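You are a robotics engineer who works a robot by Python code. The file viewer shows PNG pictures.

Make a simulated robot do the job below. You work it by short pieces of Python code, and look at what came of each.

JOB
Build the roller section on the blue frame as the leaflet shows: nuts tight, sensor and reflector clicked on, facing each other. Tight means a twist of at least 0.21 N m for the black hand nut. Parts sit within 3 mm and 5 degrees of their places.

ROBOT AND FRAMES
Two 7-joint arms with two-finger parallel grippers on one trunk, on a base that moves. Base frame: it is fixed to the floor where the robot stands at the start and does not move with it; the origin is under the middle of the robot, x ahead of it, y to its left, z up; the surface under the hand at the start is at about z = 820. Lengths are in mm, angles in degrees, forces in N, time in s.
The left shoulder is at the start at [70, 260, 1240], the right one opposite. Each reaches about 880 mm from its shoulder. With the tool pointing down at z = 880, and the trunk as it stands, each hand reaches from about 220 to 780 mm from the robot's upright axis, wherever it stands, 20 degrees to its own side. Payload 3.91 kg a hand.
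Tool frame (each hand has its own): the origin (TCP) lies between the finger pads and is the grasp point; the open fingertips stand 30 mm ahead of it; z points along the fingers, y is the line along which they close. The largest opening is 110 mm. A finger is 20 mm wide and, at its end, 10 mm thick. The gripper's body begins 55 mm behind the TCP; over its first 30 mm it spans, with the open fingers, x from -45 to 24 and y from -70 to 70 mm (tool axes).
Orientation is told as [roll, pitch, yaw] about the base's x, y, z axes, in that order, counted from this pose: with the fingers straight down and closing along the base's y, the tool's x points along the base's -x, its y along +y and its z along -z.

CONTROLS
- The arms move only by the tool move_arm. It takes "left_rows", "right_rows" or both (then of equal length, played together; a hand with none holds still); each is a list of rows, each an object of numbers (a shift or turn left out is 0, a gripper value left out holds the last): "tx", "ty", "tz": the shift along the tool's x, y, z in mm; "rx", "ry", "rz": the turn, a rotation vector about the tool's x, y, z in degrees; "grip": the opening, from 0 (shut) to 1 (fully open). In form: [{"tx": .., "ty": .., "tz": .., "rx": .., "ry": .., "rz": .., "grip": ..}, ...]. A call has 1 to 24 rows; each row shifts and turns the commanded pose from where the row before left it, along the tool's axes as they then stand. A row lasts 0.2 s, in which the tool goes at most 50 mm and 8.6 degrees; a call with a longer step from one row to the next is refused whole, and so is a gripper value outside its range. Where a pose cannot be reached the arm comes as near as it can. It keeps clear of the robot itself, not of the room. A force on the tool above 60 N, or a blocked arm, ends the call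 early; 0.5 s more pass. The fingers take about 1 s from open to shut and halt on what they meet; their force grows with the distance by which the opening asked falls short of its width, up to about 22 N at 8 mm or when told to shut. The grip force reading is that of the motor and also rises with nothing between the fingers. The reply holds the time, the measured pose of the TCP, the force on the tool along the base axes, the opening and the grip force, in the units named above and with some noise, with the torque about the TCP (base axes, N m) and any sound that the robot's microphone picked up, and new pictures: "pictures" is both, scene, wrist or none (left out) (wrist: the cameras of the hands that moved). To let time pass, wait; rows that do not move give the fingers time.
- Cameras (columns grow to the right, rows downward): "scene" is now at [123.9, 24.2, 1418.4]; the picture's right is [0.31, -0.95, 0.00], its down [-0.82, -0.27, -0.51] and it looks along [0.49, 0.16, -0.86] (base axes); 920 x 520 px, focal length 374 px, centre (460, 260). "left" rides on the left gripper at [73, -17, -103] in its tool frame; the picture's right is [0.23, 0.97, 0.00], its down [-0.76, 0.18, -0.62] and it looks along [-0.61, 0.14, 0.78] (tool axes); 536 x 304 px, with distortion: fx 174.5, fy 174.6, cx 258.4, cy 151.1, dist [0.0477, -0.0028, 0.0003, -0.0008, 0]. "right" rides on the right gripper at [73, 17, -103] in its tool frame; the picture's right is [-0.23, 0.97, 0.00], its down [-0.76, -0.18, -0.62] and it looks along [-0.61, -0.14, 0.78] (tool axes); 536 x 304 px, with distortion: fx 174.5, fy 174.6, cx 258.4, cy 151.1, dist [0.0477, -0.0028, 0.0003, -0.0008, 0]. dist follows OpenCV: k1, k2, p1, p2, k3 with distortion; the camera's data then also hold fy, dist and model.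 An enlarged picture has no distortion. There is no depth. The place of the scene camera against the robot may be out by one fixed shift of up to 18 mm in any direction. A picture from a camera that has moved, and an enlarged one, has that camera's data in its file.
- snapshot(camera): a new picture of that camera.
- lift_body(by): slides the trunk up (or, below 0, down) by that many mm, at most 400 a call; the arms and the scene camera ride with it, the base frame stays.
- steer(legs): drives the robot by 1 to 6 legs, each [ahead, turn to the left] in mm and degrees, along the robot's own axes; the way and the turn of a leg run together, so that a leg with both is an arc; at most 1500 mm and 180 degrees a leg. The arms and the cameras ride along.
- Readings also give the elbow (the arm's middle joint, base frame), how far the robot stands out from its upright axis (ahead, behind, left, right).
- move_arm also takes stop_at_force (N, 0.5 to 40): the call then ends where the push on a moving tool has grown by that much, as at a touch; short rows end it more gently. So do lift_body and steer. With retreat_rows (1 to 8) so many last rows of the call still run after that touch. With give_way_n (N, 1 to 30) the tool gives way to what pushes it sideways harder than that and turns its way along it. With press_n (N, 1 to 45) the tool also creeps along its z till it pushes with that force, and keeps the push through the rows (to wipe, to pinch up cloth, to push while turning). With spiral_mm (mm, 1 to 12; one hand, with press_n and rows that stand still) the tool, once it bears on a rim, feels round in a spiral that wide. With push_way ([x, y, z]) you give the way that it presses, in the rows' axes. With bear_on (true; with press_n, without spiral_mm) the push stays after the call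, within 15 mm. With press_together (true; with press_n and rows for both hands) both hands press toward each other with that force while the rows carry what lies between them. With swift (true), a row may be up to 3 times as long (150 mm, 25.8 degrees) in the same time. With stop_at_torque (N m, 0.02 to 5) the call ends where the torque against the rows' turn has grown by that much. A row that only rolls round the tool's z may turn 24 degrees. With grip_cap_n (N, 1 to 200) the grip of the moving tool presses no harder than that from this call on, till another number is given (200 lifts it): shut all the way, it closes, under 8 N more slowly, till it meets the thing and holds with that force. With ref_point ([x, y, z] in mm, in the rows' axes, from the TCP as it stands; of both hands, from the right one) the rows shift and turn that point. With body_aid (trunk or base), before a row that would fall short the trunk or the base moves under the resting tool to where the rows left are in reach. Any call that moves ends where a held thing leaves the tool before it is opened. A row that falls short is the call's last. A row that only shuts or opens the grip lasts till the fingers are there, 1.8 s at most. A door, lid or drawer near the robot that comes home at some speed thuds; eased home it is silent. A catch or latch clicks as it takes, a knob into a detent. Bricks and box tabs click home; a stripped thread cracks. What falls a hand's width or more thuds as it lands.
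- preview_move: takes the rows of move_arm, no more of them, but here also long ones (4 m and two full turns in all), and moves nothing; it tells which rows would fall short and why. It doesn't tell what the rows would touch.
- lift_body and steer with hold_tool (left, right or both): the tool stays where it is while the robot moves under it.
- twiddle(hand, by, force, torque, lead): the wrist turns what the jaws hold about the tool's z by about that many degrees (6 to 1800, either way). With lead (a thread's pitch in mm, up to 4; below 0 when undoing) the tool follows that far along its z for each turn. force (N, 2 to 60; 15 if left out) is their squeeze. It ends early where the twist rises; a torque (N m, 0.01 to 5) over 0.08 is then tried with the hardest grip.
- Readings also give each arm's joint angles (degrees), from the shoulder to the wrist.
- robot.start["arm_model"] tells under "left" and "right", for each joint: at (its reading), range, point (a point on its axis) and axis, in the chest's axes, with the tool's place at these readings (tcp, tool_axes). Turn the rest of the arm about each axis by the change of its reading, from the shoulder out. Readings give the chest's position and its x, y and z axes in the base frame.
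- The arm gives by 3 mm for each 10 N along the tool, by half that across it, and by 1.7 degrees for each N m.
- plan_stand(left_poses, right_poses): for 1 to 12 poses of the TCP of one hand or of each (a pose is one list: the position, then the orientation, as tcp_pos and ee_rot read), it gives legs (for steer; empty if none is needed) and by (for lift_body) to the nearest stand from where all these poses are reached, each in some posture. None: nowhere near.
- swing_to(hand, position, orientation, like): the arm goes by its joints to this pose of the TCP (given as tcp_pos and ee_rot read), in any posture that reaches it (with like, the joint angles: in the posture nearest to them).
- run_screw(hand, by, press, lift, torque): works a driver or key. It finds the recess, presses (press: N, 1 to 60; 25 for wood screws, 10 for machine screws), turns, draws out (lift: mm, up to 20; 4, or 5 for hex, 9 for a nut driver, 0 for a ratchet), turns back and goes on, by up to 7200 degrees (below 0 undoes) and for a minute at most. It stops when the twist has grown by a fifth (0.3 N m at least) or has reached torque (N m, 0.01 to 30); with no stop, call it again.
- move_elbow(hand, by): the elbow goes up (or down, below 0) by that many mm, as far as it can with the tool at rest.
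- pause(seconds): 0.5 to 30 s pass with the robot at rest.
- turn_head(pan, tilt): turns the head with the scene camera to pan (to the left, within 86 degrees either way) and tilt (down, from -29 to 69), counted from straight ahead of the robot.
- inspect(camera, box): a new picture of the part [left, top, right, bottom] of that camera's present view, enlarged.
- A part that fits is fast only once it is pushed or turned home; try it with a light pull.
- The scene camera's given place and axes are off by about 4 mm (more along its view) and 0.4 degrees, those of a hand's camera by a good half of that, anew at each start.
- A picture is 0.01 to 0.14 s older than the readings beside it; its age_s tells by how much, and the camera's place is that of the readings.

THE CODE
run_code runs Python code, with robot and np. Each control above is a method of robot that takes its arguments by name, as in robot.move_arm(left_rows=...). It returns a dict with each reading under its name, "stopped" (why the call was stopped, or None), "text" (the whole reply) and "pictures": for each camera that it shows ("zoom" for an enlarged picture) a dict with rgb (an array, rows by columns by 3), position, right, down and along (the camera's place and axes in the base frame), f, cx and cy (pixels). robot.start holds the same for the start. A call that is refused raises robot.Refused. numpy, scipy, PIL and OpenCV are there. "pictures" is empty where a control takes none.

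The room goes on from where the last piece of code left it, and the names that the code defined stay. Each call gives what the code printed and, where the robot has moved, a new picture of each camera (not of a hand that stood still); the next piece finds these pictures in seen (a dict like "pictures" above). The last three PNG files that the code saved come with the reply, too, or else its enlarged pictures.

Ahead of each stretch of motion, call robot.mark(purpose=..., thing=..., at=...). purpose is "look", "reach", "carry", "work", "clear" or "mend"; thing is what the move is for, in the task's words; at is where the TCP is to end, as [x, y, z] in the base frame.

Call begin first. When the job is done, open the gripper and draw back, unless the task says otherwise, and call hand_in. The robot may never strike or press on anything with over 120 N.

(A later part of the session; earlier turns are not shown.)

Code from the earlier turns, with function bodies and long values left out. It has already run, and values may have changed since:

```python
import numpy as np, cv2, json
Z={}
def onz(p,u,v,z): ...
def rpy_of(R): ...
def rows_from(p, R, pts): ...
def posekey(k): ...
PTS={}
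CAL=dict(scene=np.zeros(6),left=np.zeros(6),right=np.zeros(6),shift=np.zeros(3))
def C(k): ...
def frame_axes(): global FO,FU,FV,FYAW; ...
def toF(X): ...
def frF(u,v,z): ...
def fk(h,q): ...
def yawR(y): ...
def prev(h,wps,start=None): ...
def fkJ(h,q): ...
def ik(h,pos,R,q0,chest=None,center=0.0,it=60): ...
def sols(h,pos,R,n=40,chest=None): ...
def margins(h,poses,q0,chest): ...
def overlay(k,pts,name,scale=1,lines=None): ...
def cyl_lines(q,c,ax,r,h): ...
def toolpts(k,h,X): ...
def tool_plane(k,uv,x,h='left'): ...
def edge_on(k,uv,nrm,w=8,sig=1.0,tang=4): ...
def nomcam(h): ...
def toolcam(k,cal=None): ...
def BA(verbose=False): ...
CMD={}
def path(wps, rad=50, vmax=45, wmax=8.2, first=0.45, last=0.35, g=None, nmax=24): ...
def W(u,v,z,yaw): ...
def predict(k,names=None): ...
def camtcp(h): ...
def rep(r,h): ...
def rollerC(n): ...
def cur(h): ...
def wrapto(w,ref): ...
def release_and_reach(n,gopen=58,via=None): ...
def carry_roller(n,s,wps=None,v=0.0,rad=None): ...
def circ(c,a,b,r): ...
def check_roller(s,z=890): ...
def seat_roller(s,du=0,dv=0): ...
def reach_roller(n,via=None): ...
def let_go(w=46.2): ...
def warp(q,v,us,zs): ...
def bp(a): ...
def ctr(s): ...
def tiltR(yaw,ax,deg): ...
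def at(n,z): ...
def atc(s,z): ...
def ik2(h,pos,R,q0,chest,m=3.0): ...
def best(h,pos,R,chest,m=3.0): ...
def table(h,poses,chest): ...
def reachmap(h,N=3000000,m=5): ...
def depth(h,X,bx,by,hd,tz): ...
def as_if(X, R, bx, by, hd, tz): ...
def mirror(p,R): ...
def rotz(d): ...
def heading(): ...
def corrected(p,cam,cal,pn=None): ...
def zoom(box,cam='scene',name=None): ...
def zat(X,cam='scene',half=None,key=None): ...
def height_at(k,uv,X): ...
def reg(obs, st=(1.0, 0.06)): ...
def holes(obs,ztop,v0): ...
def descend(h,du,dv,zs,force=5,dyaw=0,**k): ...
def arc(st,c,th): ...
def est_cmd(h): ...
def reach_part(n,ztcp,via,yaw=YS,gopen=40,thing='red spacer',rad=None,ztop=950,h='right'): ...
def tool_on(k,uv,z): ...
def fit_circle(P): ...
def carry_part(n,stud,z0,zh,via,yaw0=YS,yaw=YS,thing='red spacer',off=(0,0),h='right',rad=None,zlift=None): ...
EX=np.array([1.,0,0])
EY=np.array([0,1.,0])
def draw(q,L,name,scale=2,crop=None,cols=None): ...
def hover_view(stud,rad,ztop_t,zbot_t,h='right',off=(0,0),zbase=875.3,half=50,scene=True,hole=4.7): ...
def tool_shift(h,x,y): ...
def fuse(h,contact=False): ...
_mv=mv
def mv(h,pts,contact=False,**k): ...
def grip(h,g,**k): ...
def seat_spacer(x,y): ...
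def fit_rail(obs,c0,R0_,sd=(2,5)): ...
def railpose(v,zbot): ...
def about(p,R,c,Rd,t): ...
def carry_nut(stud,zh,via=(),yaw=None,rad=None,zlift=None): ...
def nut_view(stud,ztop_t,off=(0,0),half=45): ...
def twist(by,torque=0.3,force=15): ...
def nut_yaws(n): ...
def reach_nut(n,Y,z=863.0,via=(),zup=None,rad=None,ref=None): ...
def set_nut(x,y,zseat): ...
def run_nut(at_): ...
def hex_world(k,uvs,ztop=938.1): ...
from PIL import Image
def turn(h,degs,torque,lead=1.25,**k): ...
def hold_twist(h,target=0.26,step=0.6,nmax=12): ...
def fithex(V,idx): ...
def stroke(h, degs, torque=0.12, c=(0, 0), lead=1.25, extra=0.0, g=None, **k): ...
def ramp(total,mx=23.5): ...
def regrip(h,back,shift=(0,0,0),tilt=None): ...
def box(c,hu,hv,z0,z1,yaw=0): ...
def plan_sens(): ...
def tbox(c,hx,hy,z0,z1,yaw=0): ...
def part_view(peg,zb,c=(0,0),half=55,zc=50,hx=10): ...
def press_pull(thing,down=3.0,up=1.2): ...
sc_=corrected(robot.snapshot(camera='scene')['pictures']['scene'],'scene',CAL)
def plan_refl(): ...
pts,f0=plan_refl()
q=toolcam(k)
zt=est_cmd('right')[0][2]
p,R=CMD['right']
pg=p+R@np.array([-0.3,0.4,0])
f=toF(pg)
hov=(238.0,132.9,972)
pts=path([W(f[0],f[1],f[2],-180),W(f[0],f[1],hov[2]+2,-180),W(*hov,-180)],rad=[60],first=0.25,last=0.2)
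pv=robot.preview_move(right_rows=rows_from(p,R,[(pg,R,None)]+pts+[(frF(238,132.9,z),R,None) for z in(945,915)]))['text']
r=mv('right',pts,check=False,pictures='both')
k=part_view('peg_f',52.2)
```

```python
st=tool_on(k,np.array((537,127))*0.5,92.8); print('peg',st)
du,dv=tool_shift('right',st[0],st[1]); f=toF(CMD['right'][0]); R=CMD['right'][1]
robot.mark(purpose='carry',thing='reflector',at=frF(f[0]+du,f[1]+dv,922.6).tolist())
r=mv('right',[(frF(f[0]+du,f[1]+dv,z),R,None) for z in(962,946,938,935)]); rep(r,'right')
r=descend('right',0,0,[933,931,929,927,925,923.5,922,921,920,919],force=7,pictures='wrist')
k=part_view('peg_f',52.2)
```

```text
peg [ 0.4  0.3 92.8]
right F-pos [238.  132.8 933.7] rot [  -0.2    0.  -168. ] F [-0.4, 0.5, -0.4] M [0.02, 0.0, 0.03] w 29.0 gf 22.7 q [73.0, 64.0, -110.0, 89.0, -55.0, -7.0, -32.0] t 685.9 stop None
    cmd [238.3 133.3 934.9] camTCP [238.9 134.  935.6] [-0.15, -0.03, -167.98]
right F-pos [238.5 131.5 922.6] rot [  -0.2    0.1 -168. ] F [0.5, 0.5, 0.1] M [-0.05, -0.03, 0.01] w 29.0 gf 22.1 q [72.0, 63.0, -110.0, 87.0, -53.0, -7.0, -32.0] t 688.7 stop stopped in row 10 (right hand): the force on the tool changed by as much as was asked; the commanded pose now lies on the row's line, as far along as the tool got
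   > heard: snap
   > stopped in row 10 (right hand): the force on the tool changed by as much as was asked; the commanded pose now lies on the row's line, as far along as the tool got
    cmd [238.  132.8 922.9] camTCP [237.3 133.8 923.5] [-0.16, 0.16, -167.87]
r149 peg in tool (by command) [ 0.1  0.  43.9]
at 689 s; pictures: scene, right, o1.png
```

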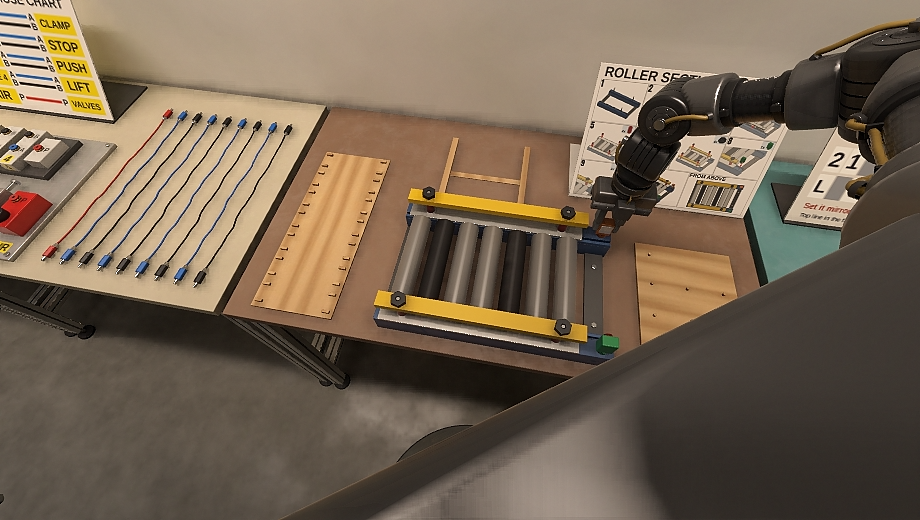

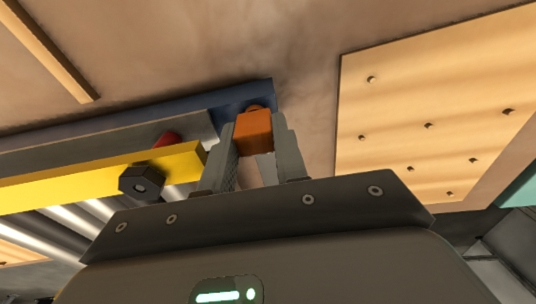

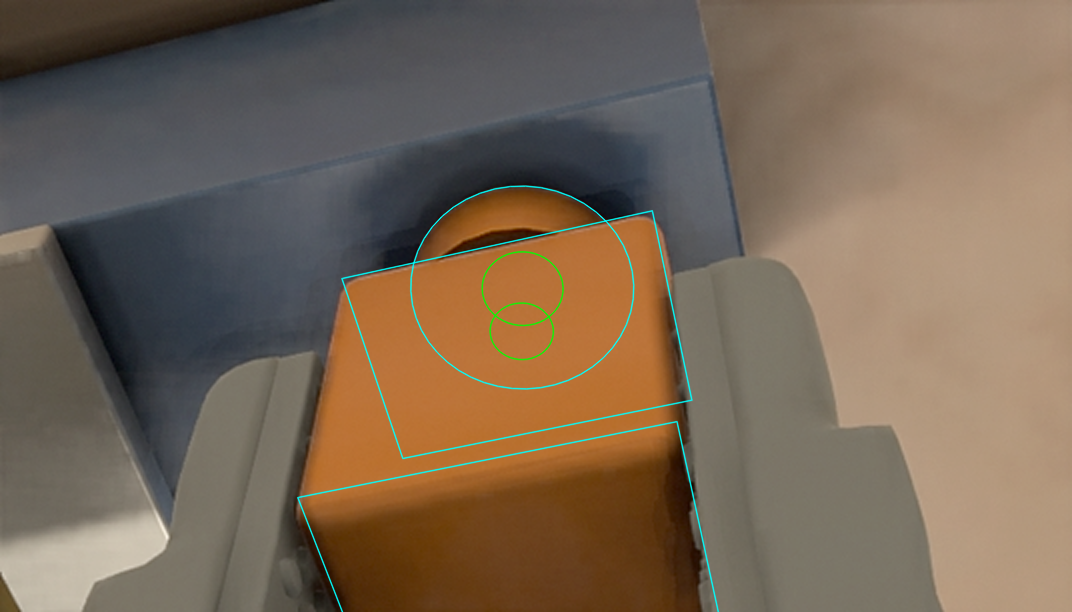

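```python
r,z0=press_pull('reflector')
```

```text
right F-pos [238.5 131.5 922.6] rot [  -0.2    0.1 -168. ] F [0.2, -1.2, 8.4] M [-0.03, 0.0, 0.04] w 29.0 gf 21.8 q [72.0, 63.0, -110.0, 87.0, -53.0, -7.0, -32.0] t 689.5 stop None
    cmd [238.  132.8 919.9] camTCP [237.2 133.7 923.5] [-0.14, 0.17, -167.88]
press 7.85 neutral z 922.2883801807561
right F-pos [238.5 131.5 922.6] rot [  -0.2    0.1 -168. ] F [-0.8, -0.5, 0.6] M [-0.03, 0.0, 0.0] w 29.0 gf 22.2 q [72.0, 63.0, -110.0, 87.0, -53.0, -7.0, -32.0] t 690.4 stop None
    cmd [238.  132.8 923.5] camTCP [237.2 133.7 923.5] [-0.15, 0.13, -167.87]
at 690 s; pictures: scene
```

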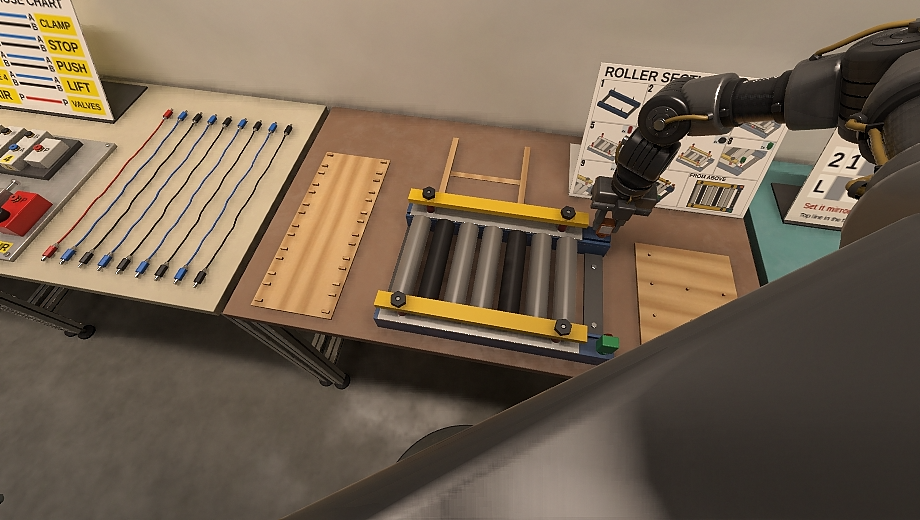

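```python
p,R=CMD['right']; pu=p+[0,0,1.6]
r=_mv('right',[(pu,R,None)]*3,check=False); rep(r,'right'); print(r['right_mean force'])
```

```text
right F-pos [238.5 131.6 922.6] rot [  -0.2    0.1 -168. ] F [-0.2, -0.5, -2.3] M [-0.02, -0.01, 0.01] w 29.0 gf 22.3 q [72.0, 63.0, -110.0, 87.0, -53.0, -7.0, -32.0] t 691.1 stop None
    cmd [238.  132.8 925.1] camTCP [237.3 133.8 923.5] [-0.17, 0.12, -167.87]
[-0.84, 0.05, -2.52]
at 691 s; pictures: scene
```

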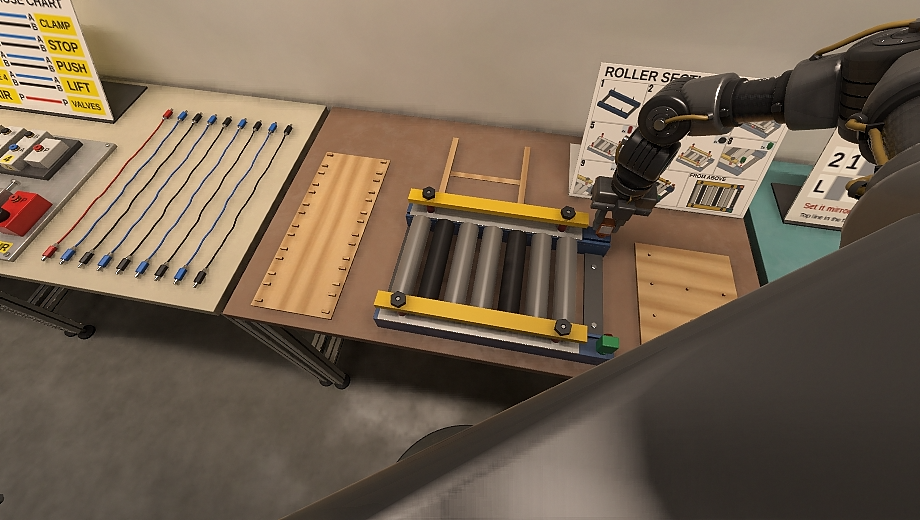

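```python
def plan_out():
    w0=wrapto(cur('right'),FYAW-180); f0=toF(w0[:3]); Y0=w0[3]-FYAW
    pts=path([w0,W(f0[0],f0[1],f0[2]+60,Y0),W(365,35,1025,Y0)],rad=[28],first=0.3,last=0.25)
    return [(p,R,70/110 if i>2 else None) for i,(p,R,_) in enumerate(pts)]
pts=plan_out(); pv=robot.preview_move(right_rows=rows_from(*CMD['right'],pts))['text']; assert 'every row' in pv,pv
robot.mark(purpose='clear',thing='reflector',at=pts[-1][0].tolist())
p,R=CMD['right']; r=_mv('right',[(p-[0,0,1.3],R,40/110),(p-[0,0,1.3],R,40/110)],check=False); print(r['right_width'],r['right_ft_force'])
pts=plan_out(); r=mv('right',pts,check=False,pictures='both'); rep(r,'right')
ka=zat(frF(20,0,890),'scene',half=165)
Image.fromarray(Z[ka]['rgb']).save('o1.png')
kb=zat(frF(238,-133,895),'scene',half=50); kc=zat(frF(238,133,895),'scene',half=50)
Ls=box((237.9,-133.2),14.6,10,880.4,916.4)+[circ(frF(237.9,-133.2,870.4),EX,EY,11)]; Lr=box((237.9,133.0),14.6,10,880.4,916.4)+[circ(frF(237.9,133,870.4),EX,EY,11)]
Image.fromarray(np.vstack([np.array(draw(C(kb),Ls,None,1)),np.array(draw(C(kc),Lr,None,1))])).save('o2.png')
ims=[Z[zat(PTS[n]-[0,0,8],'scene',half=36)]['rgb'] for n in('st_fl','st_fr','st_nl','st_nr')]
ims=[np.array(Image.fromarray(i).resize((690,390))) for i in ims]
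Image.fromarray(np.vstack([np.hstack(ims[:2]),np.hstack(ims[2:])])).save('o3.png')
```

```text
40.6 [1.2, 0.0, -0.1]
right F-pos [ 365.1   33.8 1022.9] rot [  -0.2    0.4 -167.9] F [-0.1, 0.9, -0.2] M [-0.02, 0.02, 0.01] w 70.4 gf 0.1 q [77.0, 93.0, -105.0, 116.0, -64.0, -11.0, -36.0] t 693.8 stop None
    cmd [ 365.2   34.7 1024.2] camTCP [ 365.6   35.  1023.2] [-0.16, 0.22, -167.85]
at 694 s; pictures: scene, right, o1.png, o2.png, o3.png
```

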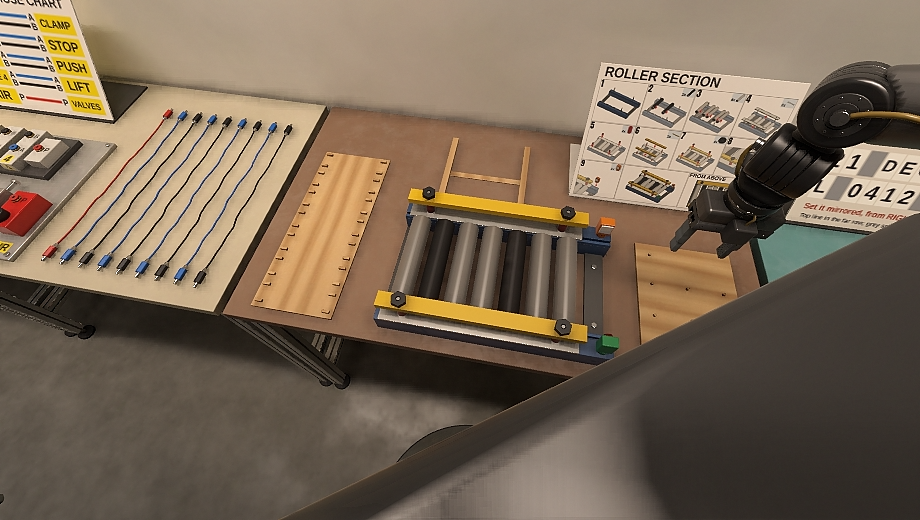

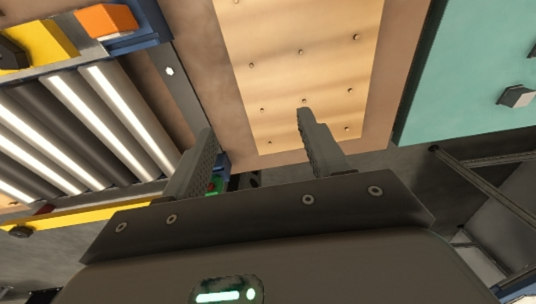

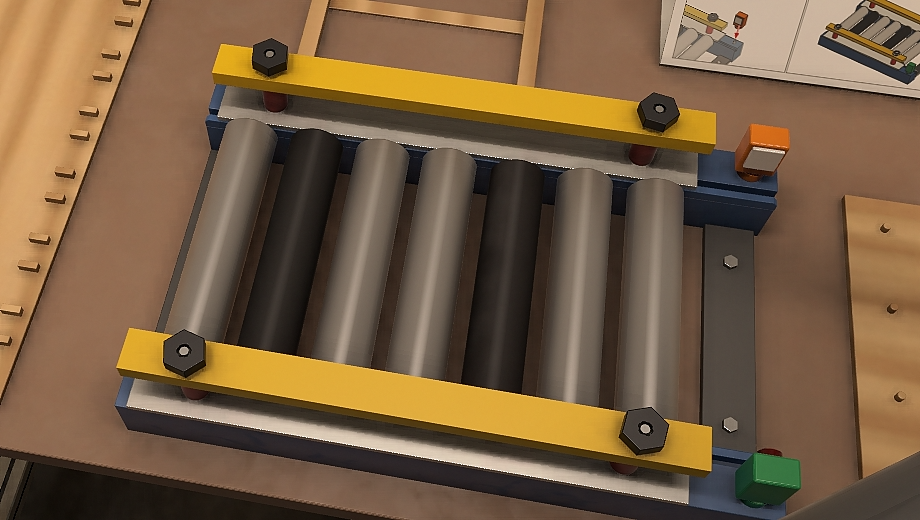

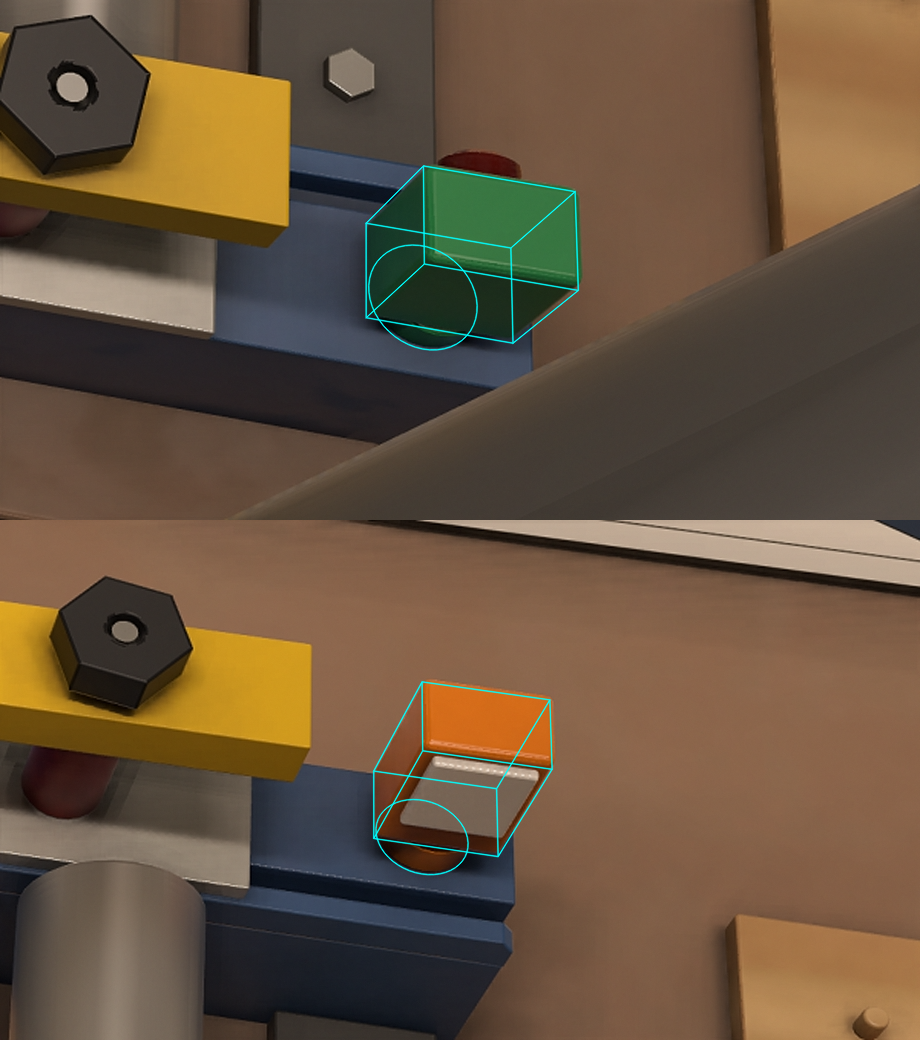

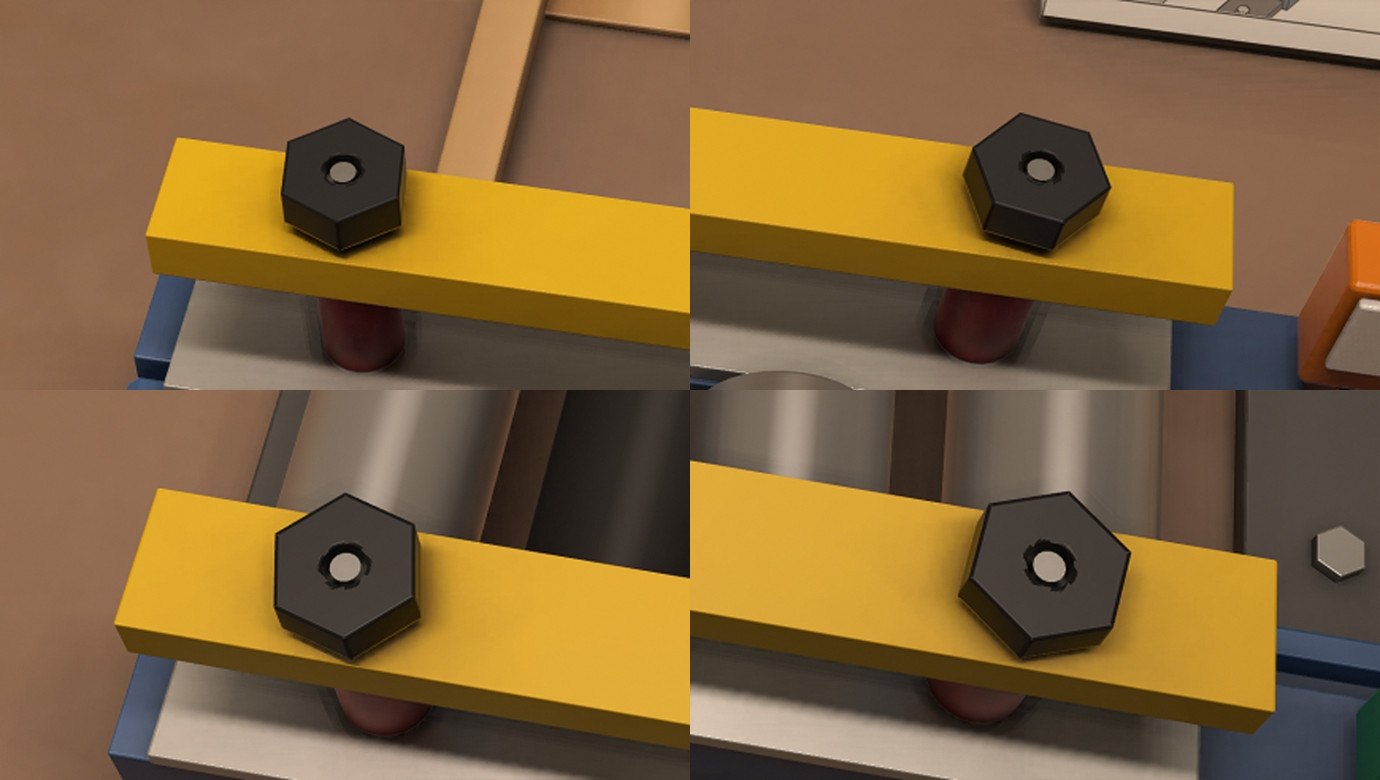

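```python
ks=['r112','r113','r114','r115','r116','r117','r119','r122']
ims=[]
for k_ in ks:
    im=np.array(Image.fromarray(Z[k_]['rgb']).resize((536,304))); im=np.clip((im/255.)**0.7*255,0,255).astype(np.uint8)
    cv2.putText(im,k_+' '+str(np.round(toF(Z[k_]['position'])).astype(int).tolist()),(5,20),0,0.6,(0,255,0),2); ims.append(im)
Image.fromarray(np.vstack([np.hstack(ims[i:i+2]) for i in(0,2,4,6)])).save('o1.png')
L=box((0,128.2),195,15,910,924.1)[1:2]+box((0,-128.2),195,15,910,924.1)[1:2]
for n in('st_fl','st_fr','st_nl','st_nr'):
    f=toF(PTS[n]); L.append(circ(frF(f[0],f[1],938.1),EX,EY,15.4))
draw(C(ka),L,'o2.png',1.5)
```

```text
at 694 s; pictures: o1.png, o2.png
```

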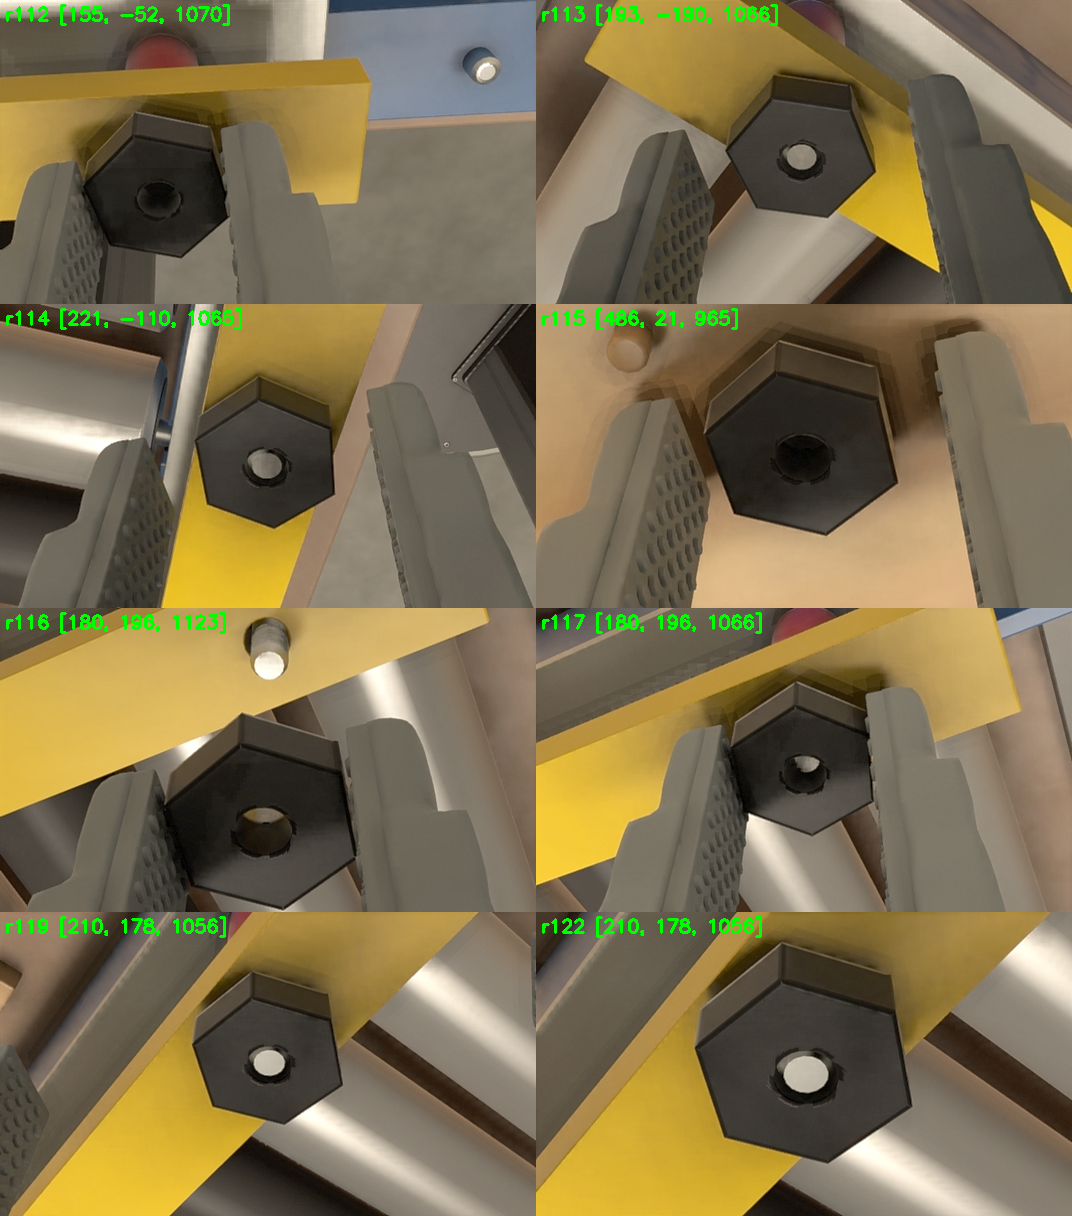

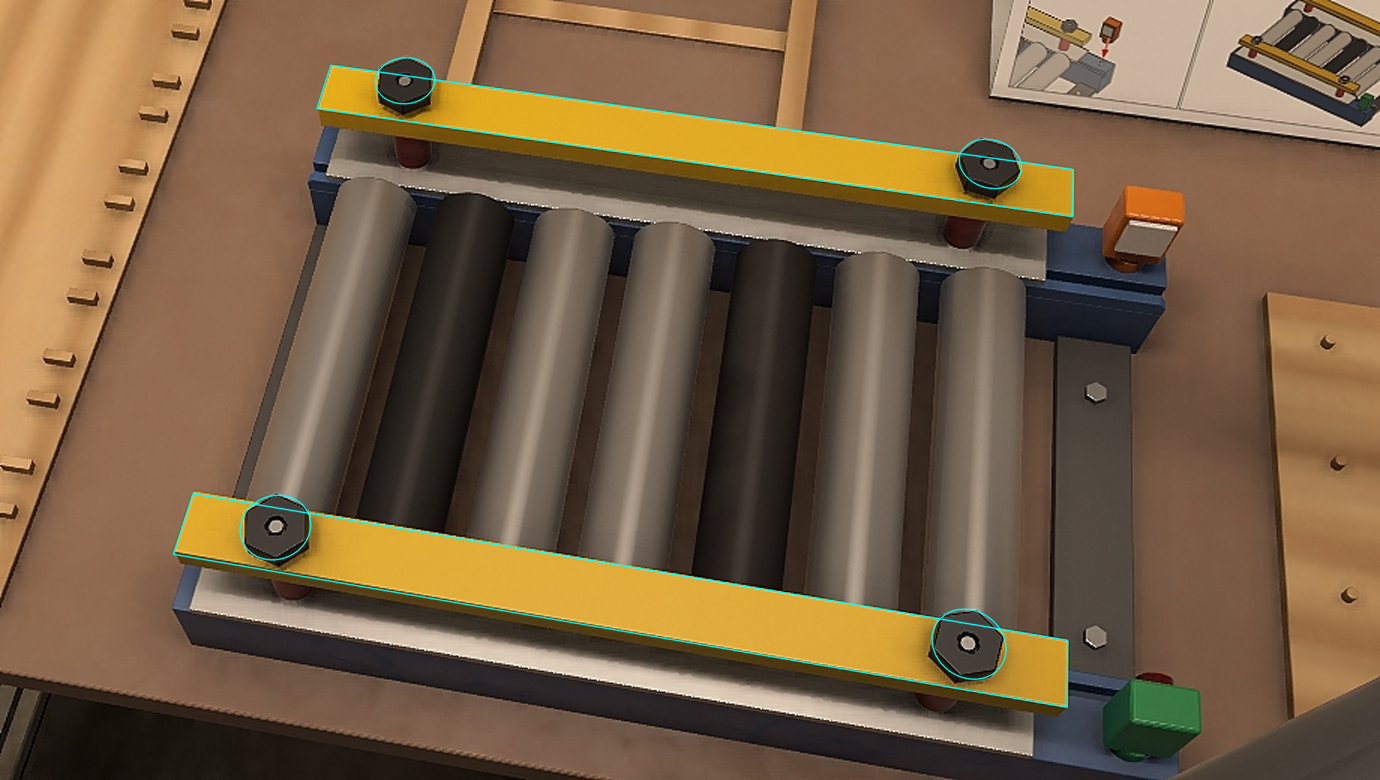

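Request:
hand_in()

```text
Handed in.
```

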